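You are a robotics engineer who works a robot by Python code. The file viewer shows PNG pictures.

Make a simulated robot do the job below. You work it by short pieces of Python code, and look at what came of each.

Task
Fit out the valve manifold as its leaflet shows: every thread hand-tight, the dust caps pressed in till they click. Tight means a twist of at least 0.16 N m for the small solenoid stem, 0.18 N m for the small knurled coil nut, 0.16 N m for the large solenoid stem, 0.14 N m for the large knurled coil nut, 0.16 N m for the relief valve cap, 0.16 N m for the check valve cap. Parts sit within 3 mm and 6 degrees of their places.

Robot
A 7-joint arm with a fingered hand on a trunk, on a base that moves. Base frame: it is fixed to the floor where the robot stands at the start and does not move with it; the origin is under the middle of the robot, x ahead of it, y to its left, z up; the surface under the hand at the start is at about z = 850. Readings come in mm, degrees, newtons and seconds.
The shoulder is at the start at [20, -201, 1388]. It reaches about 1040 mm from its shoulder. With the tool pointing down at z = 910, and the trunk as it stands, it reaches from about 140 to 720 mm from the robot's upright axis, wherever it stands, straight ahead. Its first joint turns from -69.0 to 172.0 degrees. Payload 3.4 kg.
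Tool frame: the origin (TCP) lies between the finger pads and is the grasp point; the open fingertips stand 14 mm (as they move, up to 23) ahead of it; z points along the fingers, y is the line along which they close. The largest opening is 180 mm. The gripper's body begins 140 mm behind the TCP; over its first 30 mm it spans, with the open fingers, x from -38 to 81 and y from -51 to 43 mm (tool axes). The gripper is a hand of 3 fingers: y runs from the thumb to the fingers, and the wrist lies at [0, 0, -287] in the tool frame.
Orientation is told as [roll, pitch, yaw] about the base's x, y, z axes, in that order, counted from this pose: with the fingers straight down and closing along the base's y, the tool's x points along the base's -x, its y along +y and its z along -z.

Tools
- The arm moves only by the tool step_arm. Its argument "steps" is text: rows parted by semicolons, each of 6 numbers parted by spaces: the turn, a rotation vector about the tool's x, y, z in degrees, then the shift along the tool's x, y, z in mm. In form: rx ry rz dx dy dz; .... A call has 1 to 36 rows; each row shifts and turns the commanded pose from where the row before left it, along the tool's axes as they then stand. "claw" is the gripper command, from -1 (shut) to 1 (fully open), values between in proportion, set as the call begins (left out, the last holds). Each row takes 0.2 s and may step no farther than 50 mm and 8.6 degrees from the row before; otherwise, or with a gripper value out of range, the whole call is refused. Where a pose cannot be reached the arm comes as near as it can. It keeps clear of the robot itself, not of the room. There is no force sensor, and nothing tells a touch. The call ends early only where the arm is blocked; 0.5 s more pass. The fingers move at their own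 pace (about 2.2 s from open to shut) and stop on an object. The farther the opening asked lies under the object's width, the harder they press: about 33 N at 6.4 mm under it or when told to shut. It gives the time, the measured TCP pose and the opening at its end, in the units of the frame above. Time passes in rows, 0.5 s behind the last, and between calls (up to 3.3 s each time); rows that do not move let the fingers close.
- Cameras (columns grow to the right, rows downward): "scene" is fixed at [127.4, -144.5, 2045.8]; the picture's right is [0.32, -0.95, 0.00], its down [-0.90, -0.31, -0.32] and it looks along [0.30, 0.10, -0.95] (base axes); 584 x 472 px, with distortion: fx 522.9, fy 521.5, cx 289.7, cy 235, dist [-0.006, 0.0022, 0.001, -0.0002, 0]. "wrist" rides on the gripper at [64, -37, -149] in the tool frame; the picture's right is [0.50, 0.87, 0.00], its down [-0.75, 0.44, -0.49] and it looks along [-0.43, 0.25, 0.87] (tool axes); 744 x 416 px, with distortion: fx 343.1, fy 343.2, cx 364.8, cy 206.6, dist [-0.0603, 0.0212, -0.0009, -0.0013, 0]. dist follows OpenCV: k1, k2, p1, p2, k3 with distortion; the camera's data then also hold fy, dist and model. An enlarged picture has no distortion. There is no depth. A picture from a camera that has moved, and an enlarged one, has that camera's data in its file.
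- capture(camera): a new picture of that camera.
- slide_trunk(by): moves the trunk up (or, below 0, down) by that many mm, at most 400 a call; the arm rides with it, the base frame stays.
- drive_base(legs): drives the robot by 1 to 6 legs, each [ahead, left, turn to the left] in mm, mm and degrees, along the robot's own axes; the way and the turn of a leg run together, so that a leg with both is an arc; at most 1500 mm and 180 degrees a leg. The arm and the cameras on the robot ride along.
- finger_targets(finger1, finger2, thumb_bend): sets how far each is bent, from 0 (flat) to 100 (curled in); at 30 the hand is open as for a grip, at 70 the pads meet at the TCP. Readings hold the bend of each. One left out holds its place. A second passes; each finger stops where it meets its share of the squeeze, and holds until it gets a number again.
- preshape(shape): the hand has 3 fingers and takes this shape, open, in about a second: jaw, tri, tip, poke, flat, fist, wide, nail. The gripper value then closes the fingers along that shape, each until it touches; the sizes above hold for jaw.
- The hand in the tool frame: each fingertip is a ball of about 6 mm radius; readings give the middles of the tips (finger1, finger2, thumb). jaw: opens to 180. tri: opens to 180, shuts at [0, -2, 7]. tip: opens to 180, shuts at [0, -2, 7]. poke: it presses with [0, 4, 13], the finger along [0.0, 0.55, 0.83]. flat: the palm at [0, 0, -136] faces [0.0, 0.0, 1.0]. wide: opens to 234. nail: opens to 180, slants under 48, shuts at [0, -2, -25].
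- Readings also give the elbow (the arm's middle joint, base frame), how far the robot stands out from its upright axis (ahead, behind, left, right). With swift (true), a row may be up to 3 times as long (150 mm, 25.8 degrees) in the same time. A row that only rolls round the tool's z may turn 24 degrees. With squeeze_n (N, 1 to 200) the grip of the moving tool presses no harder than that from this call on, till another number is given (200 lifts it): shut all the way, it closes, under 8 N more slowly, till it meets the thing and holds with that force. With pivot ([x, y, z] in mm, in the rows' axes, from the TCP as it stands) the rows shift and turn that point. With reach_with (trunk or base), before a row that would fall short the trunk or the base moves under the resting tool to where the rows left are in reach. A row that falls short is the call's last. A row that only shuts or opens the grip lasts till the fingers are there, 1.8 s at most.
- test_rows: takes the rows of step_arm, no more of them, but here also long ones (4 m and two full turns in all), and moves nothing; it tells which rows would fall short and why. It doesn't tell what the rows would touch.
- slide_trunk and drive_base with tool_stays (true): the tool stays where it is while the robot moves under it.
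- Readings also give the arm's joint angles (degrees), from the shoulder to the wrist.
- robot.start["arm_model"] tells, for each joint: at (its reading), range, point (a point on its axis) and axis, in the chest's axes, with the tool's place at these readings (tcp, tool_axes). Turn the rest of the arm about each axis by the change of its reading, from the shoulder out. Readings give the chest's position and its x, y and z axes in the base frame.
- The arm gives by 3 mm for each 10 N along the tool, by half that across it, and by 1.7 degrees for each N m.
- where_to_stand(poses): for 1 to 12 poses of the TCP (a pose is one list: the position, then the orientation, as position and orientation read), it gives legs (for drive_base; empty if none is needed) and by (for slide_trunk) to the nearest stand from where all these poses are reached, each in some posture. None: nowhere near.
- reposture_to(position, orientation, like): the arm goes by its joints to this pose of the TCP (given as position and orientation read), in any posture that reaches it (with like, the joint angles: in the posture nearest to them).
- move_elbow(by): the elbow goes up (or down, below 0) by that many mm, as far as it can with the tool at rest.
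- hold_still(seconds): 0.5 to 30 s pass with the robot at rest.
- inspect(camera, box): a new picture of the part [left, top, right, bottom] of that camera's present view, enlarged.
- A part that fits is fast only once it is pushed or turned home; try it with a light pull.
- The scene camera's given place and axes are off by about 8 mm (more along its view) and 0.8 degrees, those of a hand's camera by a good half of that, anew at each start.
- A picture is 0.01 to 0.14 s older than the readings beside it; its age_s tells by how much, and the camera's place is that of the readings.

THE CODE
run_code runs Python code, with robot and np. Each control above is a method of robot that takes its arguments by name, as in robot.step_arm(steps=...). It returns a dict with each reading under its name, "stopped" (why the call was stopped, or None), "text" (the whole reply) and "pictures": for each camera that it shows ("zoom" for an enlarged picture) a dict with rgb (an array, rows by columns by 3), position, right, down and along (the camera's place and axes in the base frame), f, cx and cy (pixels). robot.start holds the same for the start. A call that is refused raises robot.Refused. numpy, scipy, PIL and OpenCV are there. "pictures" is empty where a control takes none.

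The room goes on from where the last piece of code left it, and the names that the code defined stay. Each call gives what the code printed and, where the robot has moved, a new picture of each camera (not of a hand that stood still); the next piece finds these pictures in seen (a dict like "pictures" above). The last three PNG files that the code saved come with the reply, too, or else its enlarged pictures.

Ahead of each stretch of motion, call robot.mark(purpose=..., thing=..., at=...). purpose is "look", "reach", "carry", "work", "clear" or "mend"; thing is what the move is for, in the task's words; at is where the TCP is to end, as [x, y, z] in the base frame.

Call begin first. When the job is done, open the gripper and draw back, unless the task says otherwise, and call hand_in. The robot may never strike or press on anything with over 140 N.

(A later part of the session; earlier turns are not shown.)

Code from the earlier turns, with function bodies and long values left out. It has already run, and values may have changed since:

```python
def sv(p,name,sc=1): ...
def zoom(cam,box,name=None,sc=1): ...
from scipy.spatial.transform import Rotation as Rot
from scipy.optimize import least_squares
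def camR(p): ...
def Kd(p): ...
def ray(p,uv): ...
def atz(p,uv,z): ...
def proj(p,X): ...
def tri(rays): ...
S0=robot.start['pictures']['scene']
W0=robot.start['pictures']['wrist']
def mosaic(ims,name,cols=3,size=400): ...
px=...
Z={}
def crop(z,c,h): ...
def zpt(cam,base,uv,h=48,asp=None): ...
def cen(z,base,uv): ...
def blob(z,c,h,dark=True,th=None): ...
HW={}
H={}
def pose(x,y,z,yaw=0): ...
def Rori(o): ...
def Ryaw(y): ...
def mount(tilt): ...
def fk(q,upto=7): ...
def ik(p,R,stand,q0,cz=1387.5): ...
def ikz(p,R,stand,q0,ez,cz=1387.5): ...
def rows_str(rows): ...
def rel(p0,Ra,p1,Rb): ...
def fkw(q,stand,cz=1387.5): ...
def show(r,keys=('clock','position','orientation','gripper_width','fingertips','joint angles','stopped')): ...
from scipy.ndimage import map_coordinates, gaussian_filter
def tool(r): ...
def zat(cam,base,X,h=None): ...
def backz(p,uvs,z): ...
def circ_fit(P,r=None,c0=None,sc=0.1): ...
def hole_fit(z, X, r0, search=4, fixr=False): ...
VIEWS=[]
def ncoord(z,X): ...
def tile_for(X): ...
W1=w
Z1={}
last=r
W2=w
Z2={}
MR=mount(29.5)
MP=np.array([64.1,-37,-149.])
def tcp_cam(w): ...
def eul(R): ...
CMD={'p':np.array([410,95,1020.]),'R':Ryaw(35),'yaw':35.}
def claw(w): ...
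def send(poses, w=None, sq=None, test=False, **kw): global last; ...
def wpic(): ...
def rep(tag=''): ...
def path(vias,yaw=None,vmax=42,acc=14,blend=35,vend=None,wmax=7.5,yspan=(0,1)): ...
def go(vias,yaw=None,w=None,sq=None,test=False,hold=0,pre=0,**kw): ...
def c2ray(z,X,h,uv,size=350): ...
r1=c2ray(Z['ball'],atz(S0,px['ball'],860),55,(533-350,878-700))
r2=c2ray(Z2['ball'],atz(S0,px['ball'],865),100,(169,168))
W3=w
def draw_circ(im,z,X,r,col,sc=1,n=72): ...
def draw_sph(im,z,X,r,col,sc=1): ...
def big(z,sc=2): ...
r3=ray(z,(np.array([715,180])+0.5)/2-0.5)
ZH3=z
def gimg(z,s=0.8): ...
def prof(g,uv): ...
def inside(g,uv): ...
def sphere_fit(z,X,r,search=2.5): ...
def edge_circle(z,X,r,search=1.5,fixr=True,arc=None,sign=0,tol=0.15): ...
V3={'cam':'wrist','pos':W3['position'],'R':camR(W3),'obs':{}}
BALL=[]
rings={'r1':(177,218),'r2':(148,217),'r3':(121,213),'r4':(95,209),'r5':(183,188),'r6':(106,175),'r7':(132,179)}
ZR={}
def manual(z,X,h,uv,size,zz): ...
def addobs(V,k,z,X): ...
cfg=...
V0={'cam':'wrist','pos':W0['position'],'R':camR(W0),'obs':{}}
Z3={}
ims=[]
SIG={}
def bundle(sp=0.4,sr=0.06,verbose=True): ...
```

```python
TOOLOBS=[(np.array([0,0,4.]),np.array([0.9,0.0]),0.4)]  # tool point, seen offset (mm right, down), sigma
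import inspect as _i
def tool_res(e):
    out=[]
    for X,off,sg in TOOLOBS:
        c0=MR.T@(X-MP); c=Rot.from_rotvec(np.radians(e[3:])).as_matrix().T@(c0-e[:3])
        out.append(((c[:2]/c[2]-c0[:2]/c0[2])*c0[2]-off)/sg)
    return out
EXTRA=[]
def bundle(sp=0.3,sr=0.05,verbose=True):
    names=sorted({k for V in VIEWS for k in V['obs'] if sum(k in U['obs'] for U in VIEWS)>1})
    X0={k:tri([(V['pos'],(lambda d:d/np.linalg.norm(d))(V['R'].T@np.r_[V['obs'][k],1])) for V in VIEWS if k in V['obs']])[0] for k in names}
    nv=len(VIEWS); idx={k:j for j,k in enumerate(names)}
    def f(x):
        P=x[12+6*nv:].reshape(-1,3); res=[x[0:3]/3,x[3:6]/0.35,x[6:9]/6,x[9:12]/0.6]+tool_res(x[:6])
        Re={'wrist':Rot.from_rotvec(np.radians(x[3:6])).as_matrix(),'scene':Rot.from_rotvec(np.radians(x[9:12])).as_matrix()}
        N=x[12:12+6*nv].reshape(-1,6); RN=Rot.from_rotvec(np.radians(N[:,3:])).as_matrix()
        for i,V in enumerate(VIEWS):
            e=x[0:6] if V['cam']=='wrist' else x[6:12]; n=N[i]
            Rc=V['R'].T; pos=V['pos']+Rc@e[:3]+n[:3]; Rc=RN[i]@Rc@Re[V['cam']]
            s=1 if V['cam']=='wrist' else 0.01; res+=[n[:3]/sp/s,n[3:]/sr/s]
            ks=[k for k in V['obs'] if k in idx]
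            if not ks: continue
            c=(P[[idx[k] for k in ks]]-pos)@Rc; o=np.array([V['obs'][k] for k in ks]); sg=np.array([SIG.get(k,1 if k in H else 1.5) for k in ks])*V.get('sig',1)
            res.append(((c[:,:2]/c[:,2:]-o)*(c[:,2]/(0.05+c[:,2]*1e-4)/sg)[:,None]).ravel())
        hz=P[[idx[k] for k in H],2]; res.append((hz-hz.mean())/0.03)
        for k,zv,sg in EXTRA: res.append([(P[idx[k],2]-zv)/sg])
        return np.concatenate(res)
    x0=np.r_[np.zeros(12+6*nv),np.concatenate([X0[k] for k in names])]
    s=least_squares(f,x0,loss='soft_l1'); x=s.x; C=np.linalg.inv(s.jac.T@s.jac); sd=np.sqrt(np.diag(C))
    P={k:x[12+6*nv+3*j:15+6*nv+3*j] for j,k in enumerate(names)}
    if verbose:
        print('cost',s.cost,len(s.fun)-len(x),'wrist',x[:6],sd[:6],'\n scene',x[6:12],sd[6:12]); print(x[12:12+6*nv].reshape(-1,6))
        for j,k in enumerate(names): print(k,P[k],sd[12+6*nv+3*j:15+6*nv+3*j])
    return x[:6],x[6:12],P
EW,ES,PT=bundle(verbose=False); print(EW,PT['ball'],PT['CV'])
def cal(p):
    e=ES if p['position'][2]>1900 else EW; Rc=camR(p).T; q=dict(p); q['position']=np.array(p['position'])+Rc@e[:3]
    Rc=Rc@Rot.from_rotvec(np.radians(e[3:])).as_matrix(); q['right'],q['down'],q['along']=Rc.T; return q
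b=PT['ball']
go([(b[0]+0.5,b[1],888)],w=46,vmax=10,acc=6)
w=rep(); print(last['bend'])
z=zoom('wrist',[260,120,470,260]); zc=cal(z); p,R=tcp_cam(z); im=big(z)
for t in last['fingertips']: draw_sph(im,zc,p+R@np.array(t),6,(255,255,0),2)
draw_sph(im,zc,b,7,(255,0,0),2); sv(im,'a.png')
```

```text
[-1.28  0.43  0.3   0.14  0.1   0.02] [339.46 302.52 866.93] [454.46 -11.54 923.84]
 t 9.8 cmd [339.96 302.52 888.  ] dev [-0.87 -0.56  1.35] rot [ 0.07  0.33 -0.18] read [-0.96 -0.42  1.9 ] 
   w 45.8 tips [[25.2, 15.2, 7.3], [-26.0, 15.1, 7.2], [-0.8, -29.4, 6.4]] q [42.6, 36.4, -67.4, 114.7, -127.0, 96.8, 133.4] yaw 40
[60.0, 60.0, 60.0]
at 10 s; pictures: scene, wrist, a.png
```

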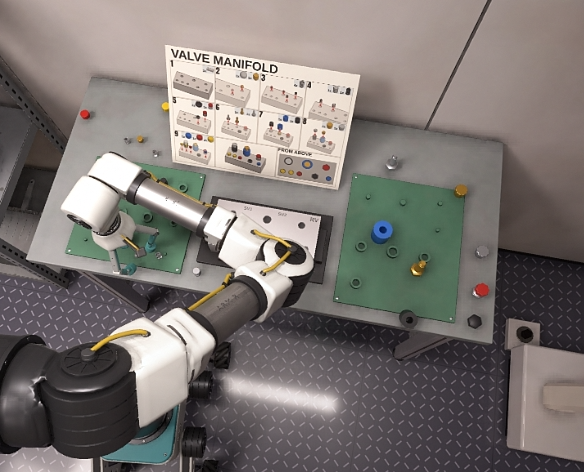

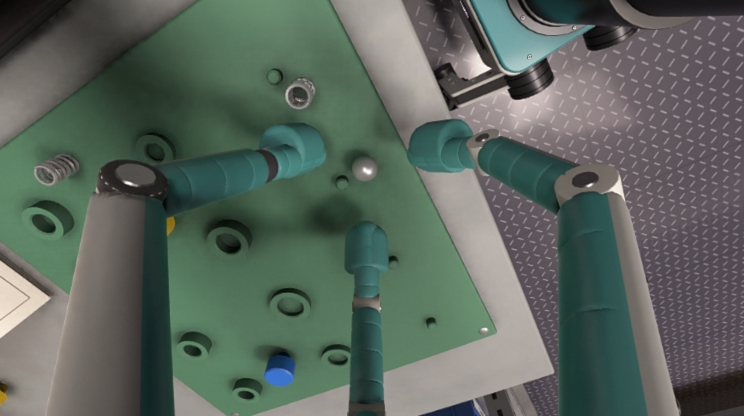

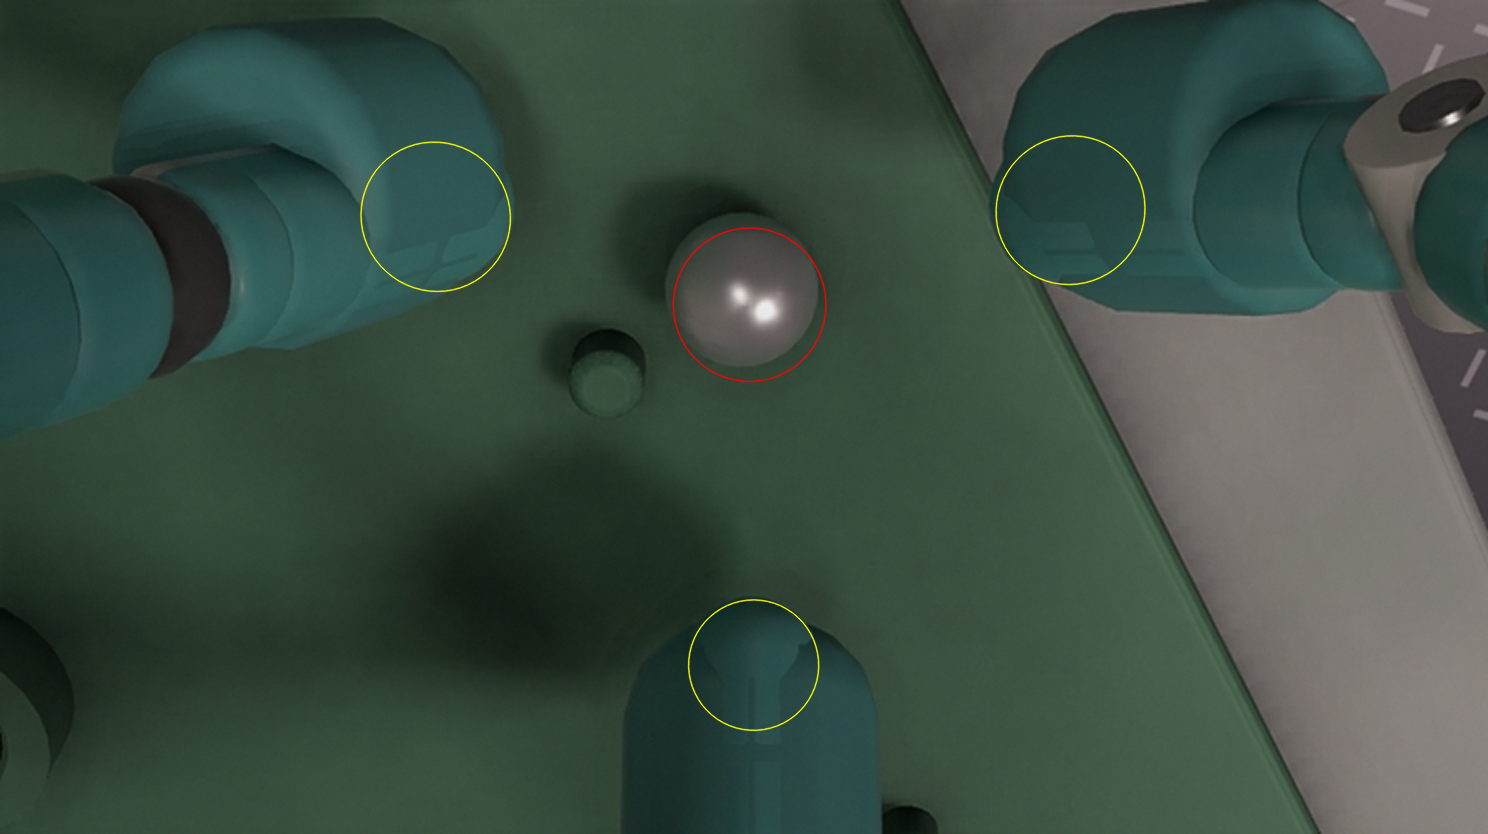

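```python
ZH4=z; W4=w
ims=[]
for Wk in (W1,W2):
    p,R=tcp_cam(Wk); wc=cal(Wk); im=big(Wk,8)
    T=[(83.3,48.1,7.1),(-83.3,48.1,7.1),(0,-96.2,7.1)]
    for t in T: draw_sph(im,wc,p+R@np.array(t),6,(255,255,0),8)
    for t in T: ims.append(crop({'rgb':im},proj(wc,p+R@np.array(t))*8,200))
mosaic(ims,'a.png',3,400)
zc=cal(ZH4); o,v=ray(zc,np.array([742,290])/2); X=o+v*(867-o[2])/v[2]
f=sphere_fit(zc,X,7,0.8); print(f,7/f[1],np.linalg.norm(f[0]-o), f[0]-tcp_cam(ZH4)[0])
print(7/BALL[2]-7/f[1], 7/np.array(BALL))
```

```text
(array([339.61, 300.86, 866.97]), np.float64(0.03762712911363174), np.float64(0.8111111111111111)) 186.03598427242238 186.09325075800774 [  0.52  -1.1  -22.38]
21.36076580032585 [1309.12  408.06  207.4 ]
at 10 s; pictures: a.png
```

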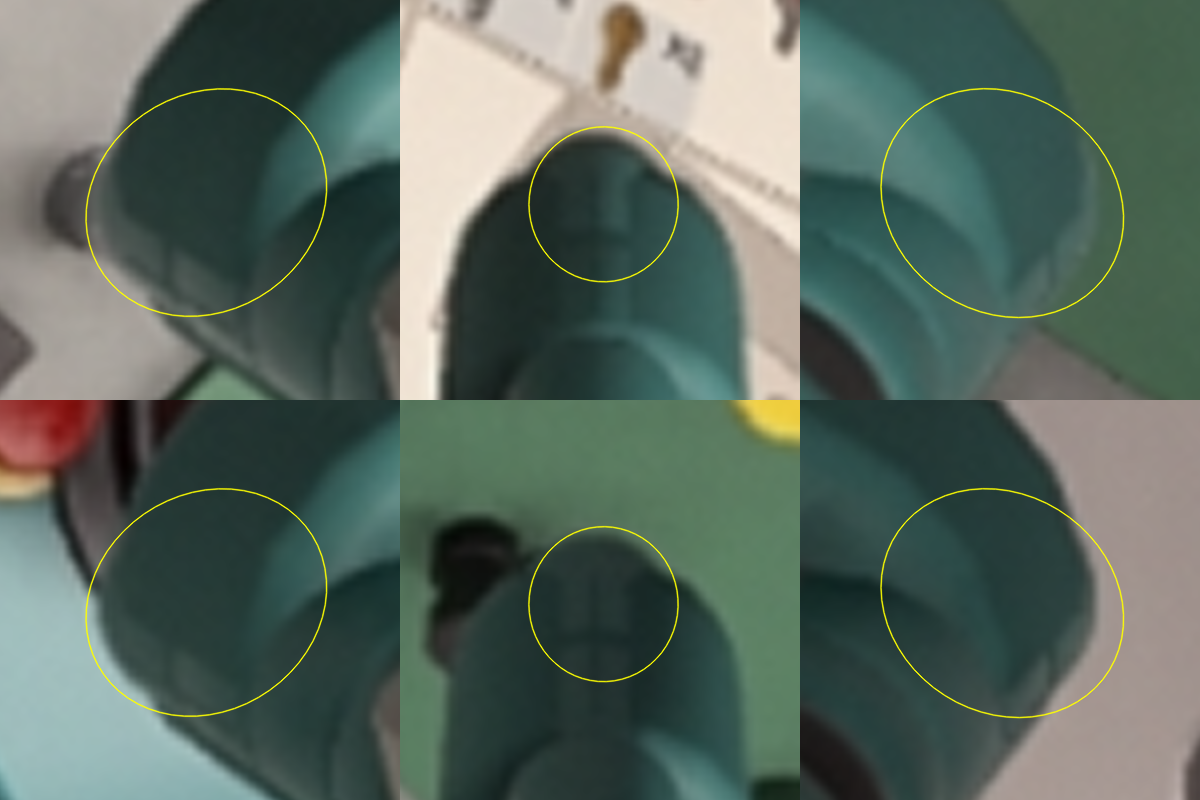

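```python
def cur_off(X,e):
    c0=MR.T@(X-MP); c=Rot.from_rotvec(np.radians(e[3:])).as_matrix().T@(c0-e[:3]); return (c[:2]/c[2]-c0[:2]/c0[2])*c0[2],c0[2]
TOOLOBS=[(np.array([0,0,4.]),np.array([0.75,0.0]),np.array([0.25,0.5]))]
for X,dp,sg in [((83.3,48.1,7.1),(2.2,0),(0.35,9)),((0,-96.2,7.1),(-2.9,0),(0.35,9)),((-83.3,48.1,7.1),(-0.5,0.9),(0.5,0.6)),((-25.7,14.9,7.1),(-0.3,-0.3),(0.3,0.4))]:
    X=np.array(X); off,d=cur_off(X,EW); TOOLOBS.append((X,off+np.array(dp)/343*d,np.array(sg)))
V4={'cam':'wrist','pos':W4['position'],'R':camR(W4),'obs':{}}; VIEWS.append(V4); addobs(V4,'ball',zc,f[0])
EW,ES,PT=bundle(sp=0.7,sr=0.07)
zc=cal(ZH4); d=camR(zc).T@np.r_[V4['obs']['ball'],1]; d/=np.linalg.norm(d); Xb=zc['position']+d*186.0
print(Xb,Xb-tcp_cam(ZH4)[0])
```

```text
cost 12.159693776709284 79 wrist [-1.1   0.46  2.16  0.12  0.11 -0.03] [0.33 0.49 0.43 0.11 0.09 0.11] 
 scene [-2.2   2.24  3.51  0.17  0.17  0.  ] [3.08 3.13 2.26 0.16 0.15 0.1 ]
[[-0.    0.   -0.   -0.   -0.   -0.  ]
 [-0.18 -0.62 -0.61 -0.02  0.02  0.07]
 [ 0.65 -0.31  0.27 -0.01 -0.04 -0.03]
 [-0.21 -0.06 -0.3  -0.03  0.01 -0.03]
 [ 0.06  0.21  0.36  0.05 -0.01  0.01]
 [-0.14  1.09  0.23  0.02  0.    0.  ]]
A [434.63 127.88 922.3 ] [0.51 0.64 0.85]
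B [439.86  92.21 922.3 ] [0.52 0.62 0.85]
CV [455.01 -10.87 922.3 ] [0.59 0.61 0.85]
P [445.09  56.51 922.3 ] [0.54 0.6  0.85]
RV [514.35 -42.61 922.29] [0.67 0.65 0.85]
SV1 [491.04 115.92 922.29] [0.57 0.65 0.85]
SV2 [502.7   36.64 922.29] [0.61 0.63 0.85]
T [463.47 -68.34 922.3 ] [0.64 0.64 0.85]
ball [339.68 303.25 865.12] [0.54 0.82 1.06]
bluecap [457.57 436.37 877.22] [0.74 1.13 1.06]
bspool [531.91 316.28 879.92] [0.73 1.05 1.23]
poppet [624.02 423.15 867.9 ] [0.99 1.31 1.28]
redcap [644.54 587.73 868.8 ] [1.21 1.84 1.54]
spr1 [611.44 454.81 866.4 ] [1.05 1.62 1.62]
spr2 [600.88 372.75 866.81] [0.95 1.3  1.35]
spr3 [497.47 244.31 875.13] [0.64 0.78 0.94]
spr4 [354.81 255.17 875.06] [0.53 0.74 1.  ]
sspool [347.6  157.24 872.36] [0.53 0.74 1.3 ]
ycap1 [466.25 290.56 877.37] [0.62 0.96 1.1 ]
[339.75 301.83 865.47] [  0.66  -0.13 -23.87]
at 10 s; pictures: none, as the robot has not moved
```

```python
def overlay(name='a.png',box=(290,130,440,240),extra=None,sc=2):
    z=zoom('wrist',box); zc=cal(z); p,R=tcp_cam(z); im=big(z,sc)
    for t in last['fingertips']: draw_sph(im,zc,p+R@np.array(t),6,(255,255,0),sc)
    if extra: extra(im,zc,p,R,sc)
    sv(im,name); return z
go([CMD['p']+[0.66,-0.13,-16.2]],w=32,vmax=7,acc=4)
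w=rep()
z=overlay(extra=lambda im,zc,p,R,sc: draw_sph(im,zc,p+R@np.array([0,0,7.7]),7,(255,0,0),sc))
```

```text
t 10.9 cmd [340.62 302.39 871.8 ] dev [-0.49  0.04  0.68] rot [ 0.09  0.29 -0.13] read [-1.32 -1.09  0.8 ] 
   w 31.6 tips [[19.3, 11.7, 7.3], [-18.6, 11.2, 6.7], [-0.2, -21.7, 6.8]] q [41.6, 36.3, -68.1, 113.2, -128.4, 95.0, 132.4] yaw 40
at 11 s; pictures: scene, wrist, a.png
```

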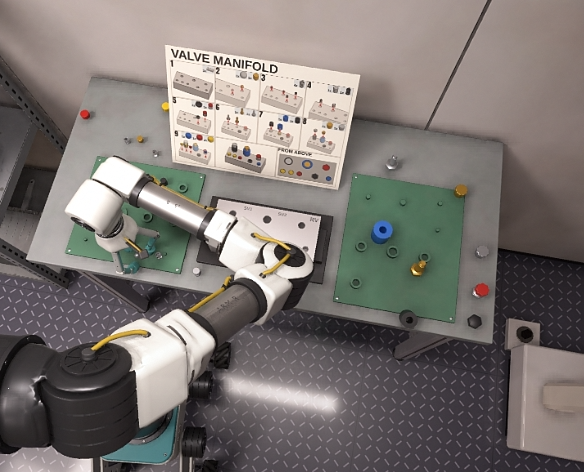

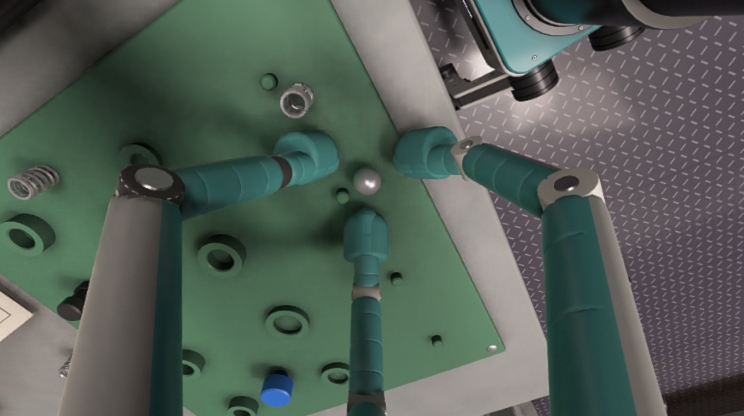

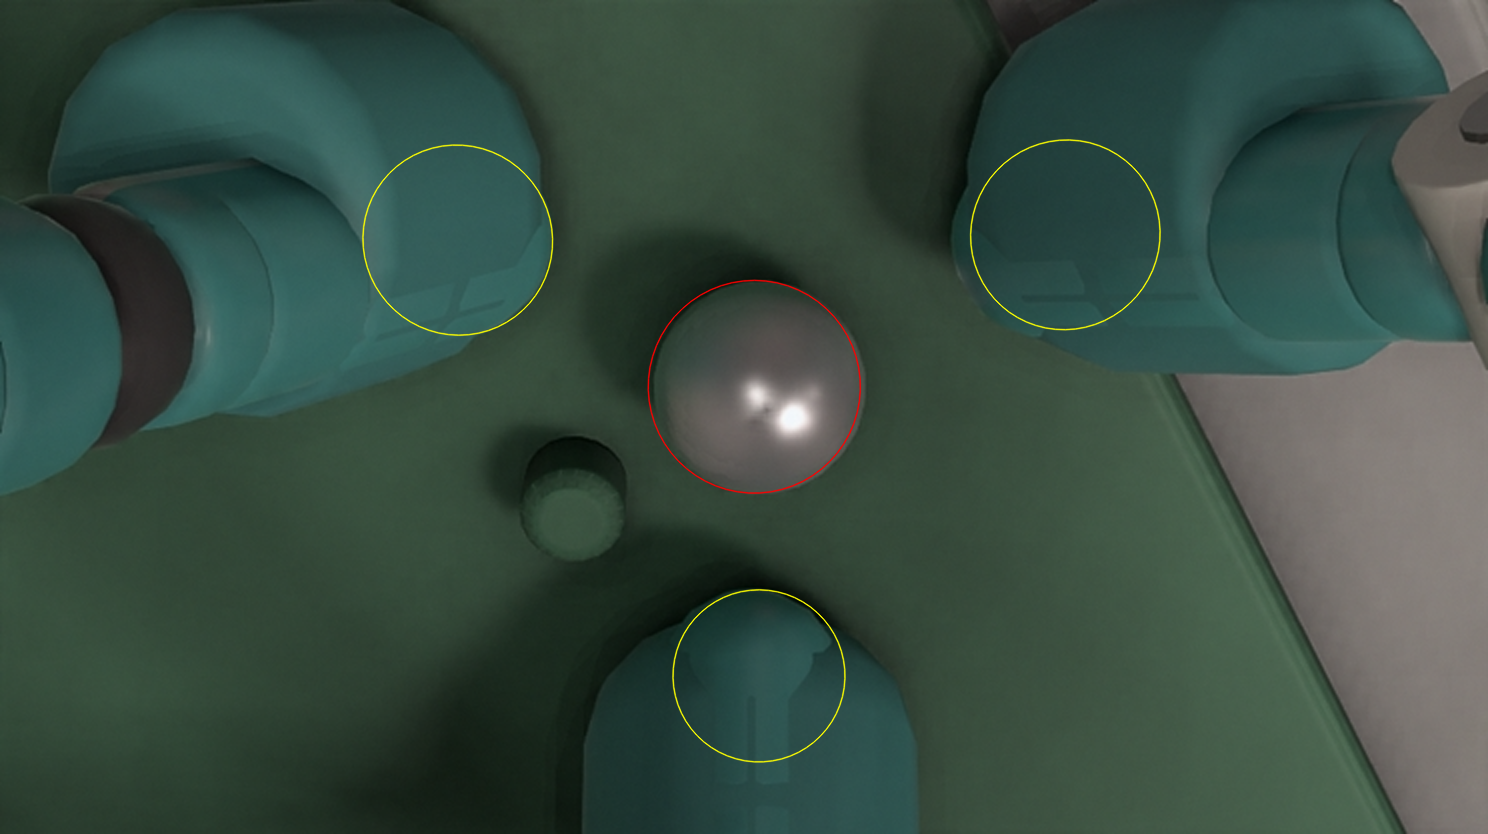

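```python
def grip(w,sq=None,n=1): return send([(CMD['p'],CMD['R'])]*n,w,sq)
grip(0,6); w=rep(); print(last['bend'])
z=overlay(extra=lambda im,zc,p,R,sc: draw_sph(im,zc,p+R@np.array([0,0,7.7]),7,(255,0,0),sc))
```

```text
t 12.3 cmd [340.62 302.39 871.8 ] dev [-0.4  -0.1   0.68] rot [ 0.08  0.26 -0.15] read [-1.32 -1.29  0.8 ] 
   w 12.1 tips [[9.5, 4.9, 7.2], [-10.6, 6.0, 7.6], [0.1, -10.6, 6.0]] q [41.6, 36.4, -68.1, 113.2, -128.4, 95.0, 132.5] yaw 40
[68.0, 68.0, 68.0]
at 12 s; pictures: scene, wrist, a.png
```

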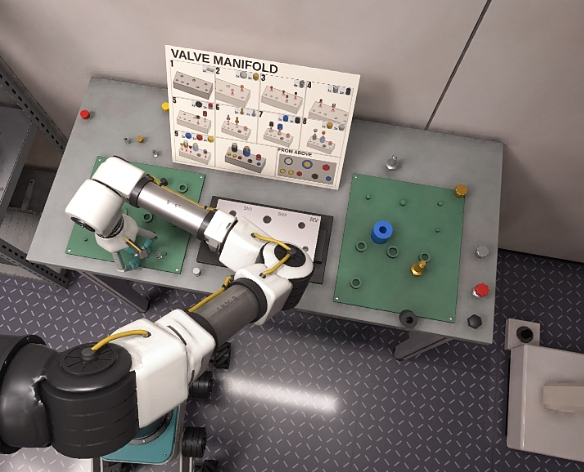

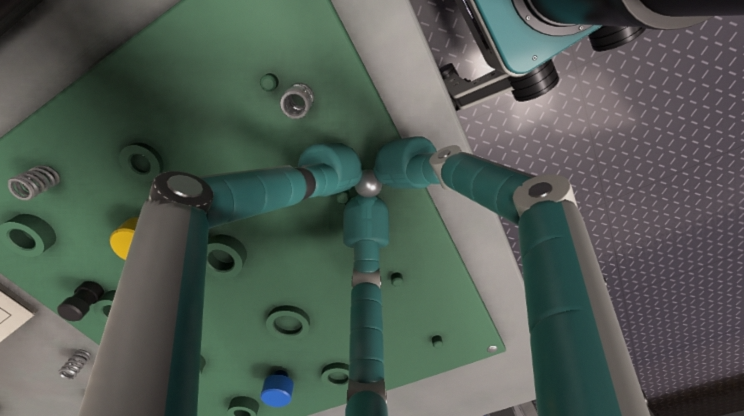

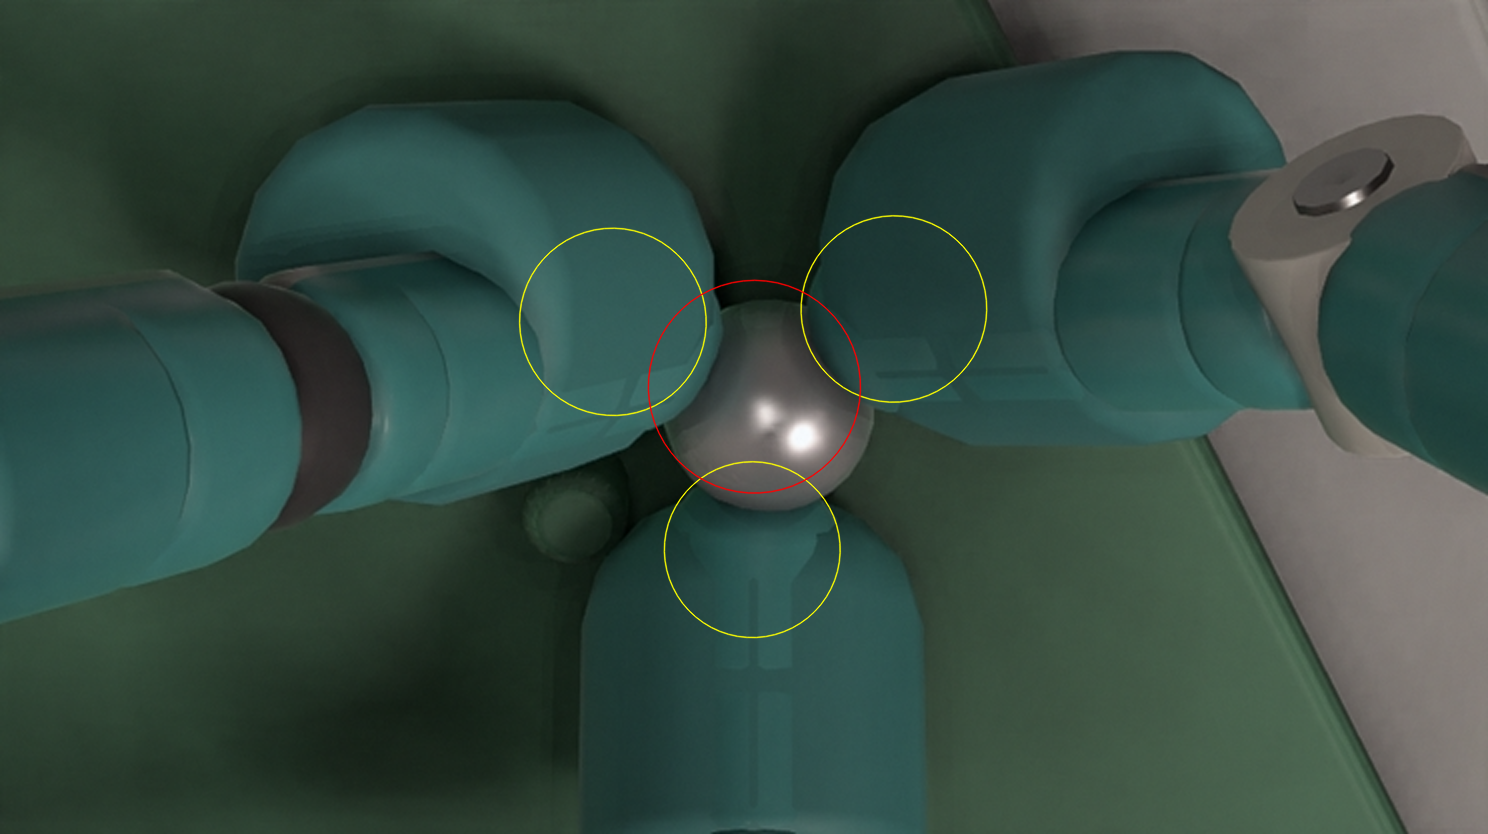

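```python
HM={k:PT[k].copy() for k in H}; ZT=float(np.mean([v[2] for v in HM.values()]))
for k in HM: HM[k][2]=ZT
HR={'SV1':8.45,'SV2':9.95,'RV':8.45,'CV':8.45,'A':7.37,'B':7.37,'P':7.37,'T':7.37}
OPEN=set(HM)
def hole_fit2(z,X,r0,search=2.5):
    g=gaussian_filter(z['rgb'].astype(float),(0.8,0.8,0)); X=np.array(X,float).copy()
    for it in range(3):
        s=search if it==0 else 0.9
        rr=np.arange(r0+s,r0-s,-0.03); pts=[]
        for t in np.radians(np.arange(0,360,4)):
            P=X+np.c_[rr*np.cos(t),rr*np.sin(t),0*rr]; uv=proj(z,P)
            if not inside(g,uv): continue
            c=prof(g,uv); pr=c.mean(1); b=np.median(c[:10],0); bg=b.mean()
            if bg<55 or b[0]<b[1]*0.98 or b[0]>b[1]*1.3: continue
            i=np.nonzero(np.abs(pr-bg)>bg*0.075)[0]
            if len(i)==0 or i[0]<6: continue
            i=i[0]; d=np.abs(np.gradient(pr)); a=max(i-6,1); j=a+np.argmax(d[a:i+7]); pts.append(P[j,:2])
        if len(pts)<20: return None
        c,r,res=circ_fit(np.array(pts),r0 if it==0 else None,X); X[:2]=c
        if abs(r-r0)>0.4: return None
    ok=np.abs(res)<0.15; A=np.array(pts)[ok]-c; ang=np.sort(np.arctan2(A[:,1],A[:,0])); gap=np.max(np.diff(np.r_[ang,ang[0]+2*np.pi])) if ok.sum()>3 else 7
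    return X,r,int(ok.sum()),float(np.degrees(gap))
LOC=[]
def locate(holes=None,verbose=True,keep=True):
    """true tool pose in the manifold's frame, from the holes seen by the wrist camera"""
    w=wpic(); wc=cal(w); obs={}
    for k in (holes or OPEN):
        X=HM[k]; c=camR(wc)@(X-wc['position'])
        if c[2]<50: continue
        uv=proj(wc,X)
        if not(8<uv[0]<736 and 5<uv[1]<411) or abs(c[0]/c[2])>1.3: continue
        z=cal(zat('wrist',wc,X)); f=hole_fit2(z,X,HR[k])
        if f and f[2]>=40 and f[3]<150: obs[k]=(ncoord(z,f[0]),f[2],f[0]-X)
    p0,Rt=tcp_cam(w); Rc=camR(wc).T; pc=np.array(wc['position'])
    def f(x):
        dR=Rot.from_rotvec(np.radians(x[3:])).as_matrix(); R2=dR@Rc; pos=p0+x[:3]+dR@(pc-p0); res=[x[:3]/1.0,x[3:]/0.1]
        for k,(o,n,_) in obs.items():
            c=R2.T@(HM[k]-pos); res.append((c[:2]/c[2]-o)*c[2]/(0.07 if n>70 else 0.12))
        return np.concatenate(res)
    s=least_squares(f,np.zeros(6),loss='soft_l1'); x=s.x; sd=np.sqrt(np.diag(np.linalg.inv(s.jac.T@s.jac)))
    p=p0+x[:3]; R=Rot.from_rotvec(np.radians(x[3:])).as_matrix()@Rt
    if verbose: print('locate',{k:v[1] for k,v in obs.items()},'corr',x,'sd',sd[:3],'cost %.1f'%s.cost,'\n   true-cmd',p-CMD['p'],'rot',np.degrees(Rot.from_matrix(R@CMD['R'].T).as_rotvec()))
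    if keep: LOC.append({'cam':'wrist','pos':w['position'],'R':camR(w),'obs':{k:v[0] for k,v in obs.items()}})
    return p,R
def totool(z,X):
    p,R=tcp_cam(z); return R.T@(X-p)
def fromtool(z,x):
    p,R=tcp_cam(z); return p+R@np.array(x,float)
robot.mark(purpose='carry',thing='check valve ball',at=[*map(float,HM['CV'][:2]),938])
p=CMD['p'].copy(); t=HM['CV']
go([(p[0],p[1],975),(t[0]-10,t[1]+25,975),(t[0],t[1],952)],blend=45,acc=10)
w=rep(); pl,Rl=locate()
z=overlay()
```

```text
t 15.9 cmd [455.01 -10.87 952.  ] dev [-0.86  1.36 -1.2 ] rot [ 0.13  0.13 -0.22] read [-0.41  0.77 -0.1 ] 
   w 11.1 tips [[9.5, 4.9, 7.2], [-9.8, 5.8, 6.7], [0.7, -9.5, 7.5]] q [36.7, 81.3, -53.8, 109.5, -102.7, 76.8, 92.2] yaw 40
locate {'A': 86, 'P': 90, 'B': 89, 'T': 90, 'RV': 81, 'SV2': 70} corr [-0.09 -0.41  0.22  0.    0.    0.06] sd [0.07 0.06 0.14] cost 0.4 
   true-cmd [-0.95  0.95 -0.98] rot [ 0.13  0.13 -0.16]
at 16 s; pictures: scene, wrist, a.png
```

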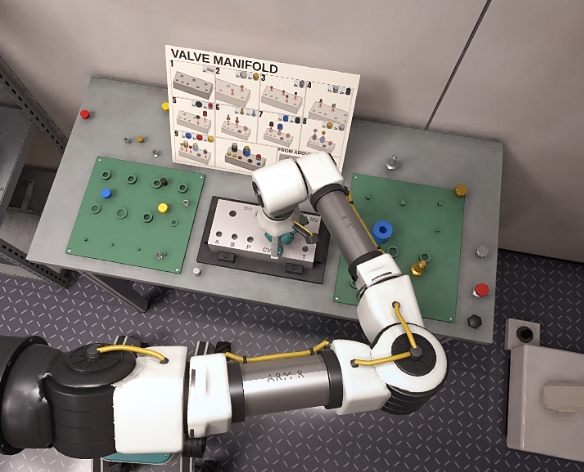

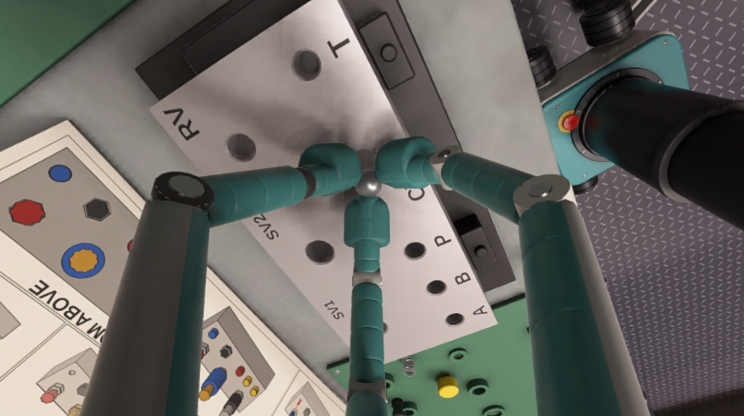

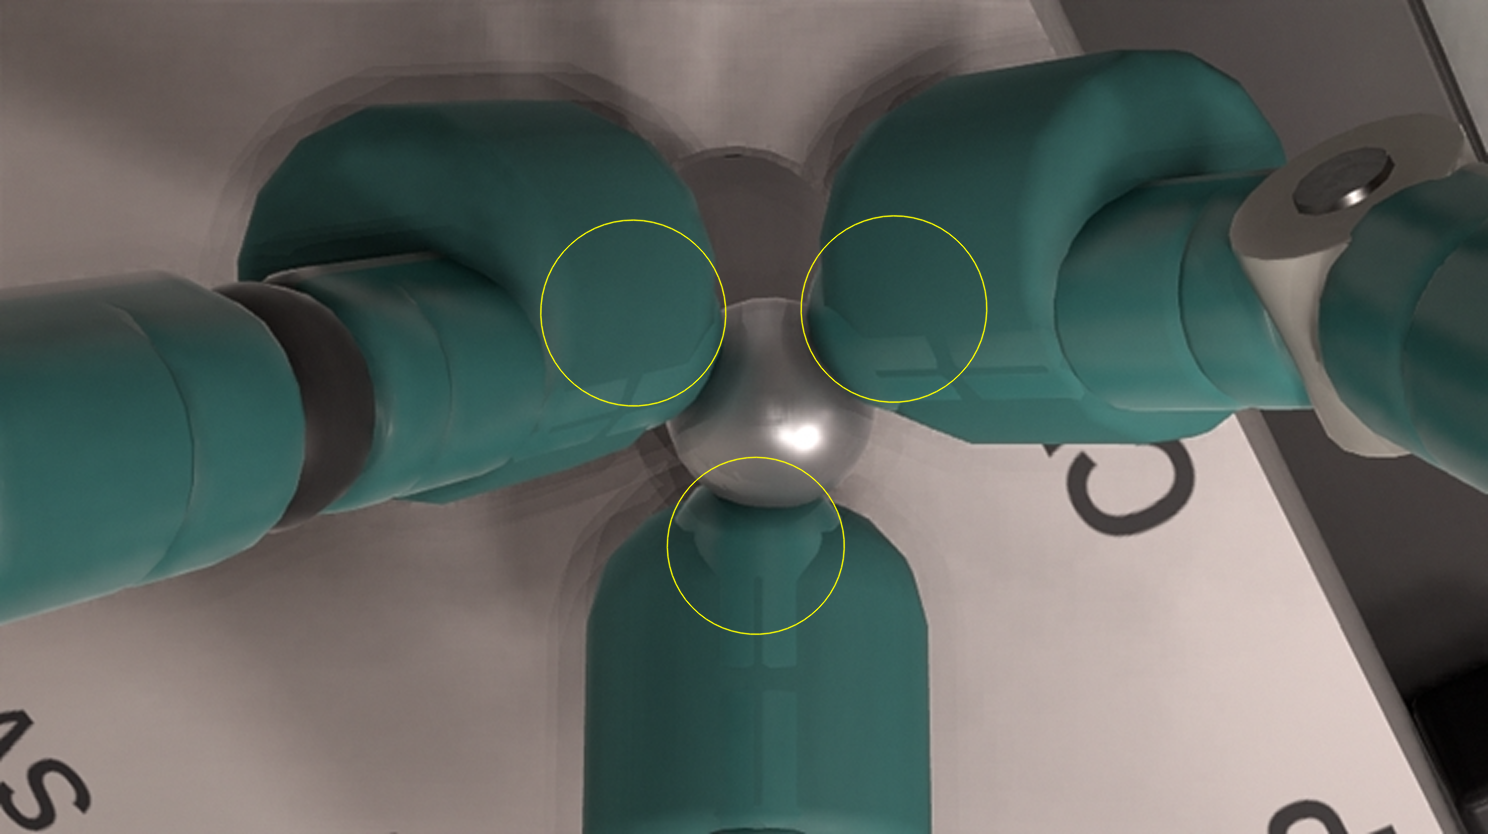

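```python
def tool_pt(z,uv,zt,sc=2):
    zc=cal(z); o,v=ray(zc,(np.array(uv,float)+0.5)/sc-0.5); p,R=tcp_cam(z); o=R.T@(o-p); v=R.T@v
    return o+v*(zt-o[2])/v[2]
xb=tool_pt(z,(768,402),7.7); print(xb)
d=HM['CV']+[0,0,7.4]-(pl+Rl@xb); print(d)
go([CMD['p']+d],vmax=7,acc=4)
w=rep(); pl,Rl=locate(); print(pl+Rl@xb-HM['CV'])
z=overlay()
```

```text
[-0.5   1.38  7.7 ]
[  1.47  -2.35 -13.63]
 t 17.0 cmd [456.48 -13.21 938.37] dev [-0.32 -0.89  0.68] rot [ 0.04  0.22 -0.09] read [ 0.42 -1.19  0.73] 
   w 11.2 tips [[9.8, 5.6, 6.3], [-9.8, 5.8, 6.7], [0.7, -9.5, 7.5]] q [35.9, 80.7, -54.3, 108.1, -103.2, 75.5, 91.4] yaw 40
locate {'A': 77, 'P': 90, 'B': 87, 'T': 86, 'RV': 56, 'SV2': 69} corr [ 0.97  0.48  0.11  0.06  0.01 -0.07] sd [0.06 0.06 0.18] cost 1.3 
   true-cmd [ 0.66 -0.4   0.79] rot [ 0.1   0.23 -0.16]
[ 1.59 -1.36  9.17]
at 17 s; pictures: scene, wrist, a.png
```

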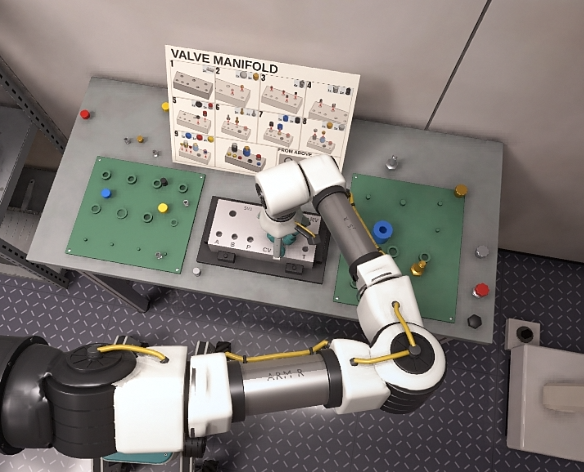

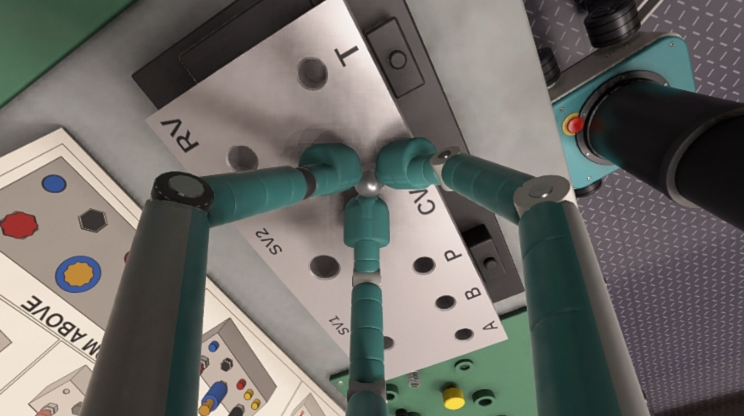

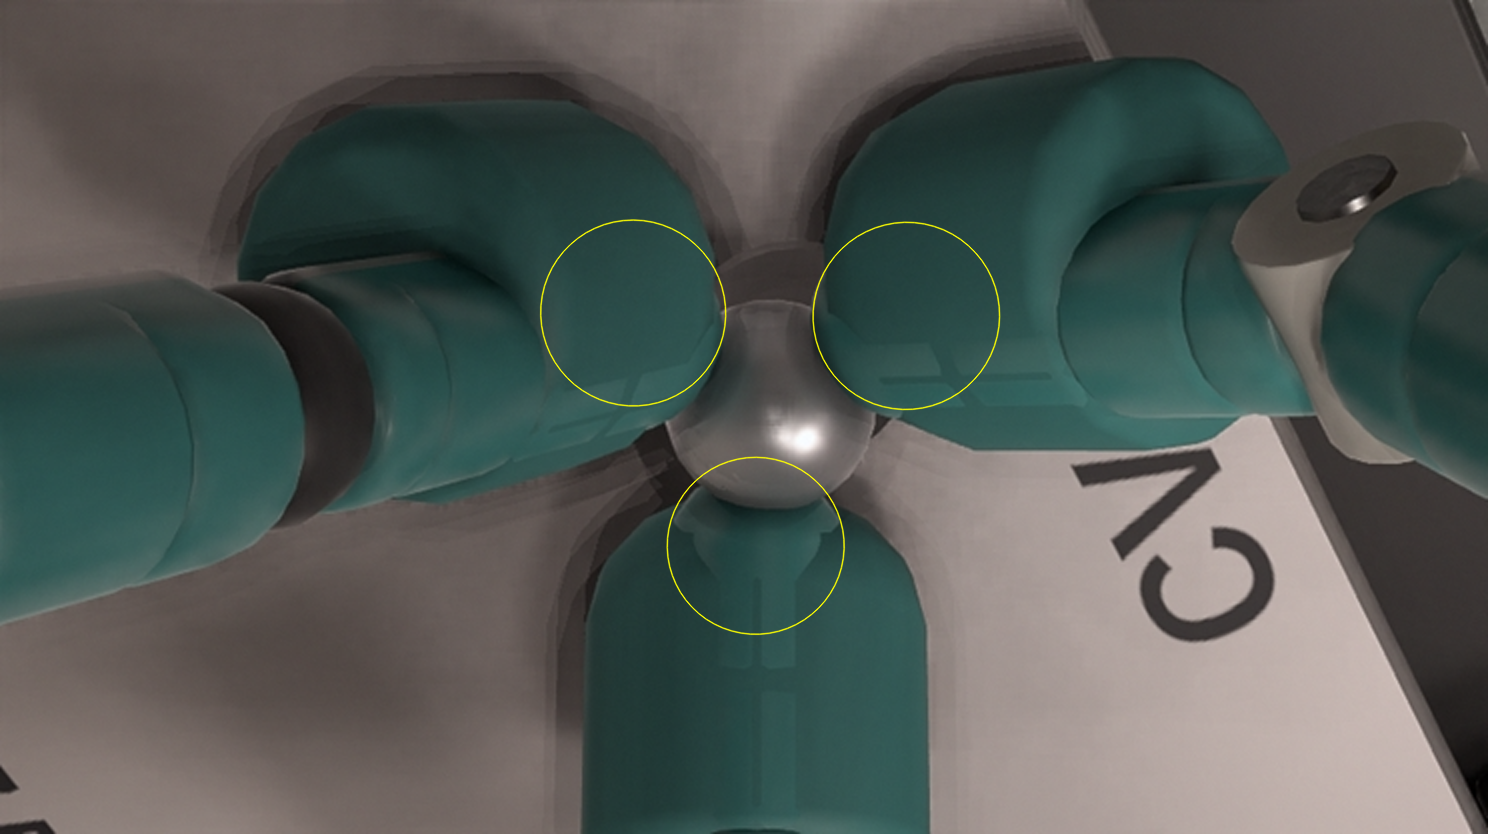

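```python
xb=tool_pt(z,(770,404),7.7)
d=HM['CV']+[0,0,7.5]-(pl+Rl@xb); print(d)
send([(CMD['p']+d,CMD['R'])])
w=rep(); pl,Rl=locate(); print(pl+Rl@xb-HM['CV'])
```

```text
[-1.52  1.18 -1.67]
 t 17.5 cmd [454.96 -12.04 936.7 ] dev [ 0.78 -0.46  0.09] rot [ 0.09  0.26 -0.15] read [ 0.54 -0.56  1.2 ] 
   w 11.2 tips [[9.8, 5.6, 6.3], [-9.8, 5.8, 6.7], [0.7, -9.5, 7.5]] q [35.7, 80.6, -54.5, 108.3, -103.6, 75.3, 91.8] yaw 40
locate {'A': 75, 'P': 89, 'B': 88, 'T': 85, 'RV': 55, 'SV2': 73} corr [-0.4   0.19 -0.61 -0.01 -0.01 -0.03] sd [0.06 0.06 0.16] cost 0.8 
   true-cmd [ 0.38 -0.27 -0.52] rot [ 0.08  0.24 -0.18]
[-0.28  0.13  6.19]
at 18 s; pictures: scene, wrist, 201_zoom.png, 202_zoom.png, 203_zoom.png
```

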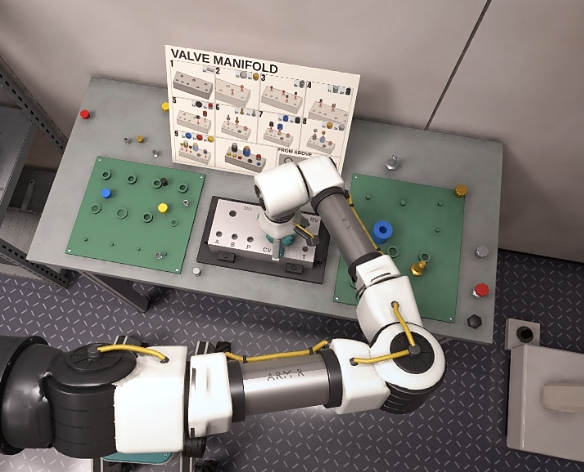

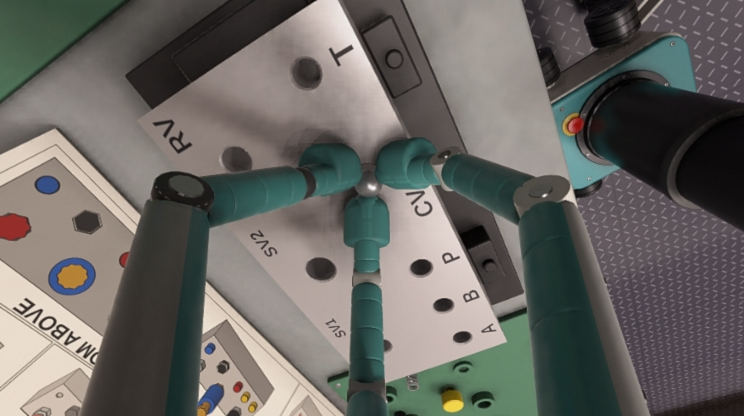

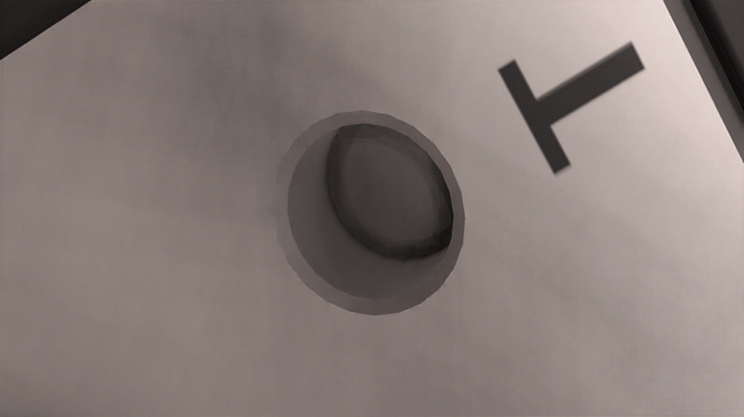

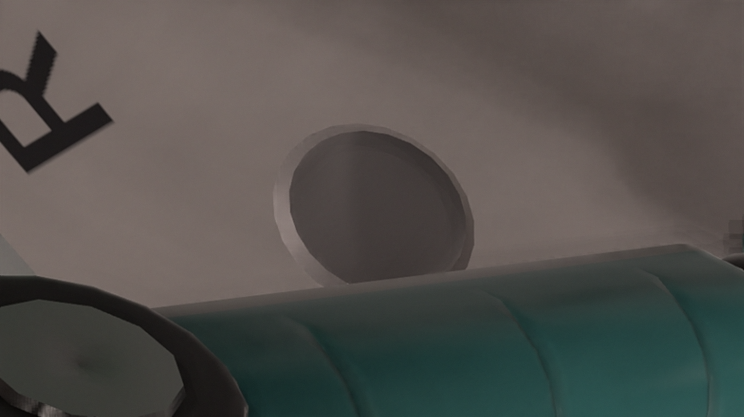

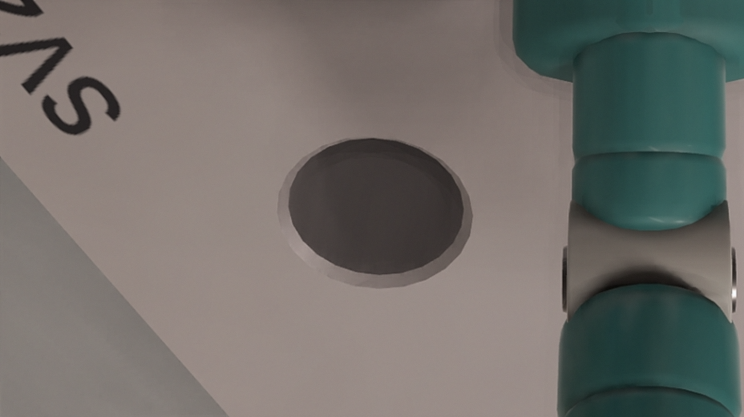

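```python
robot.mark(purpose='clear',thing='check valve ball',at=[float(a) for a in CMD['p']])
grip(28); w=rep(); z=overlay()
```

```text
t 18.7 cmd [454.96 -12.04 936.7 ] dev [ 0.76 -0.45  0.09] rot [ 0.09  0.25 -0.13] read [ 0.44 -0.46  1.3 ] 
   w 29.0 tips [[16.3, 10.0, 6.4], [-17.2, 9.9, 7.5], [0.3, -20.2, 7.0]] q [35.7, 80.6, -54.5, 108.3, -103.6, 75.3, 91.8] yaw 40
at 19 s; pictures: scene, wrist, a.png
```

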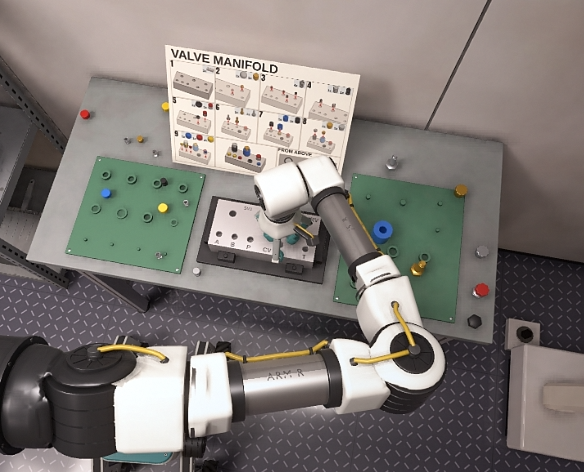

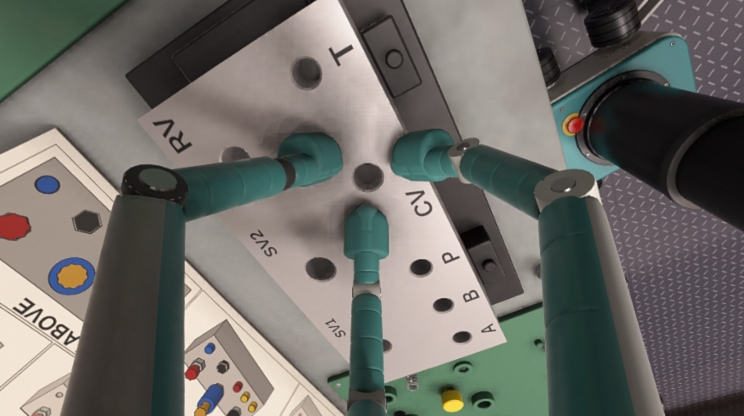

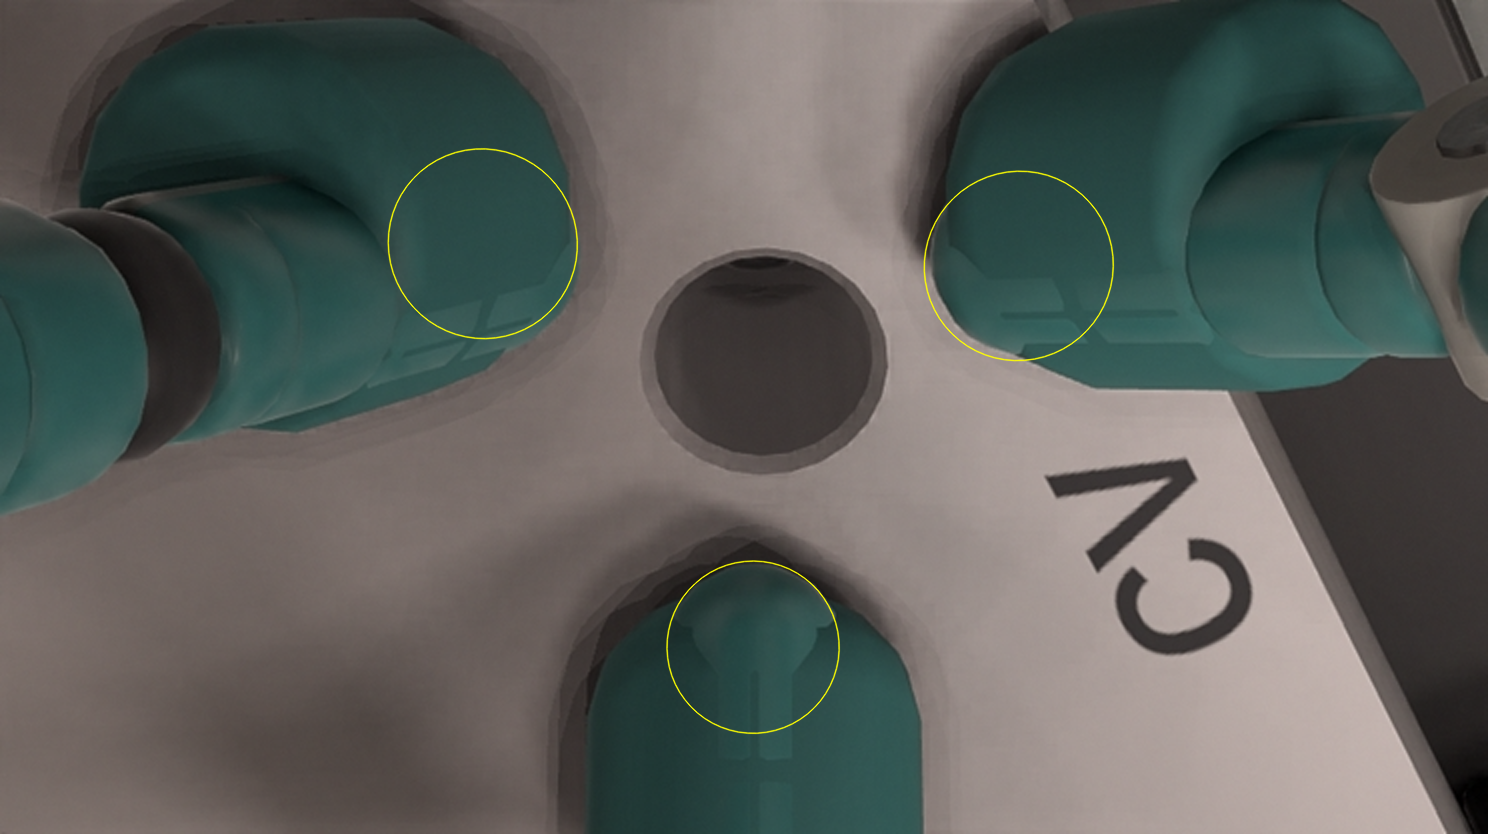

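```python
t=PT['poppet']; p=CMD['p'].copy()
robot.mark(purpose='reach',thing='relief valve poppet',at=[float(t[0]),float(t[1]),870])
vias=[(p[0],p[1],968),(535,330,968),(t[0],t[1],935),(t[0],t[1],895)]
print(go(vias,22,test=True,blend=60))
go(vias,22,blend=60,acc=12,vend=8)
w=rep(); z=overlay()
```

```text
every row is in reach
fingertips at the last pose, as now bent (base frame): [[605.0, 426.0, 888.0], [636.0, 439.0, 888.0], [632.0, 405.0, 888.0]]
 t 22.5 cmd [624.02 423.15 895.  ] dev [-1.39  1.57 -1.01] rot [0.23 0.19 0.25] read [-0.02  2.95 -0.5 ] 
   w 29.3 tips [[17.2, 9.3, 7.2], [-17.2, 9.9, 7.5], [0.3, -20.2, 7.0]] q [62.0, 9.2, -60.9, 47.0, -126.0, 86.9, 114.0] yaw 22
at 23 s; pictures: scene, wrist, a.png
```

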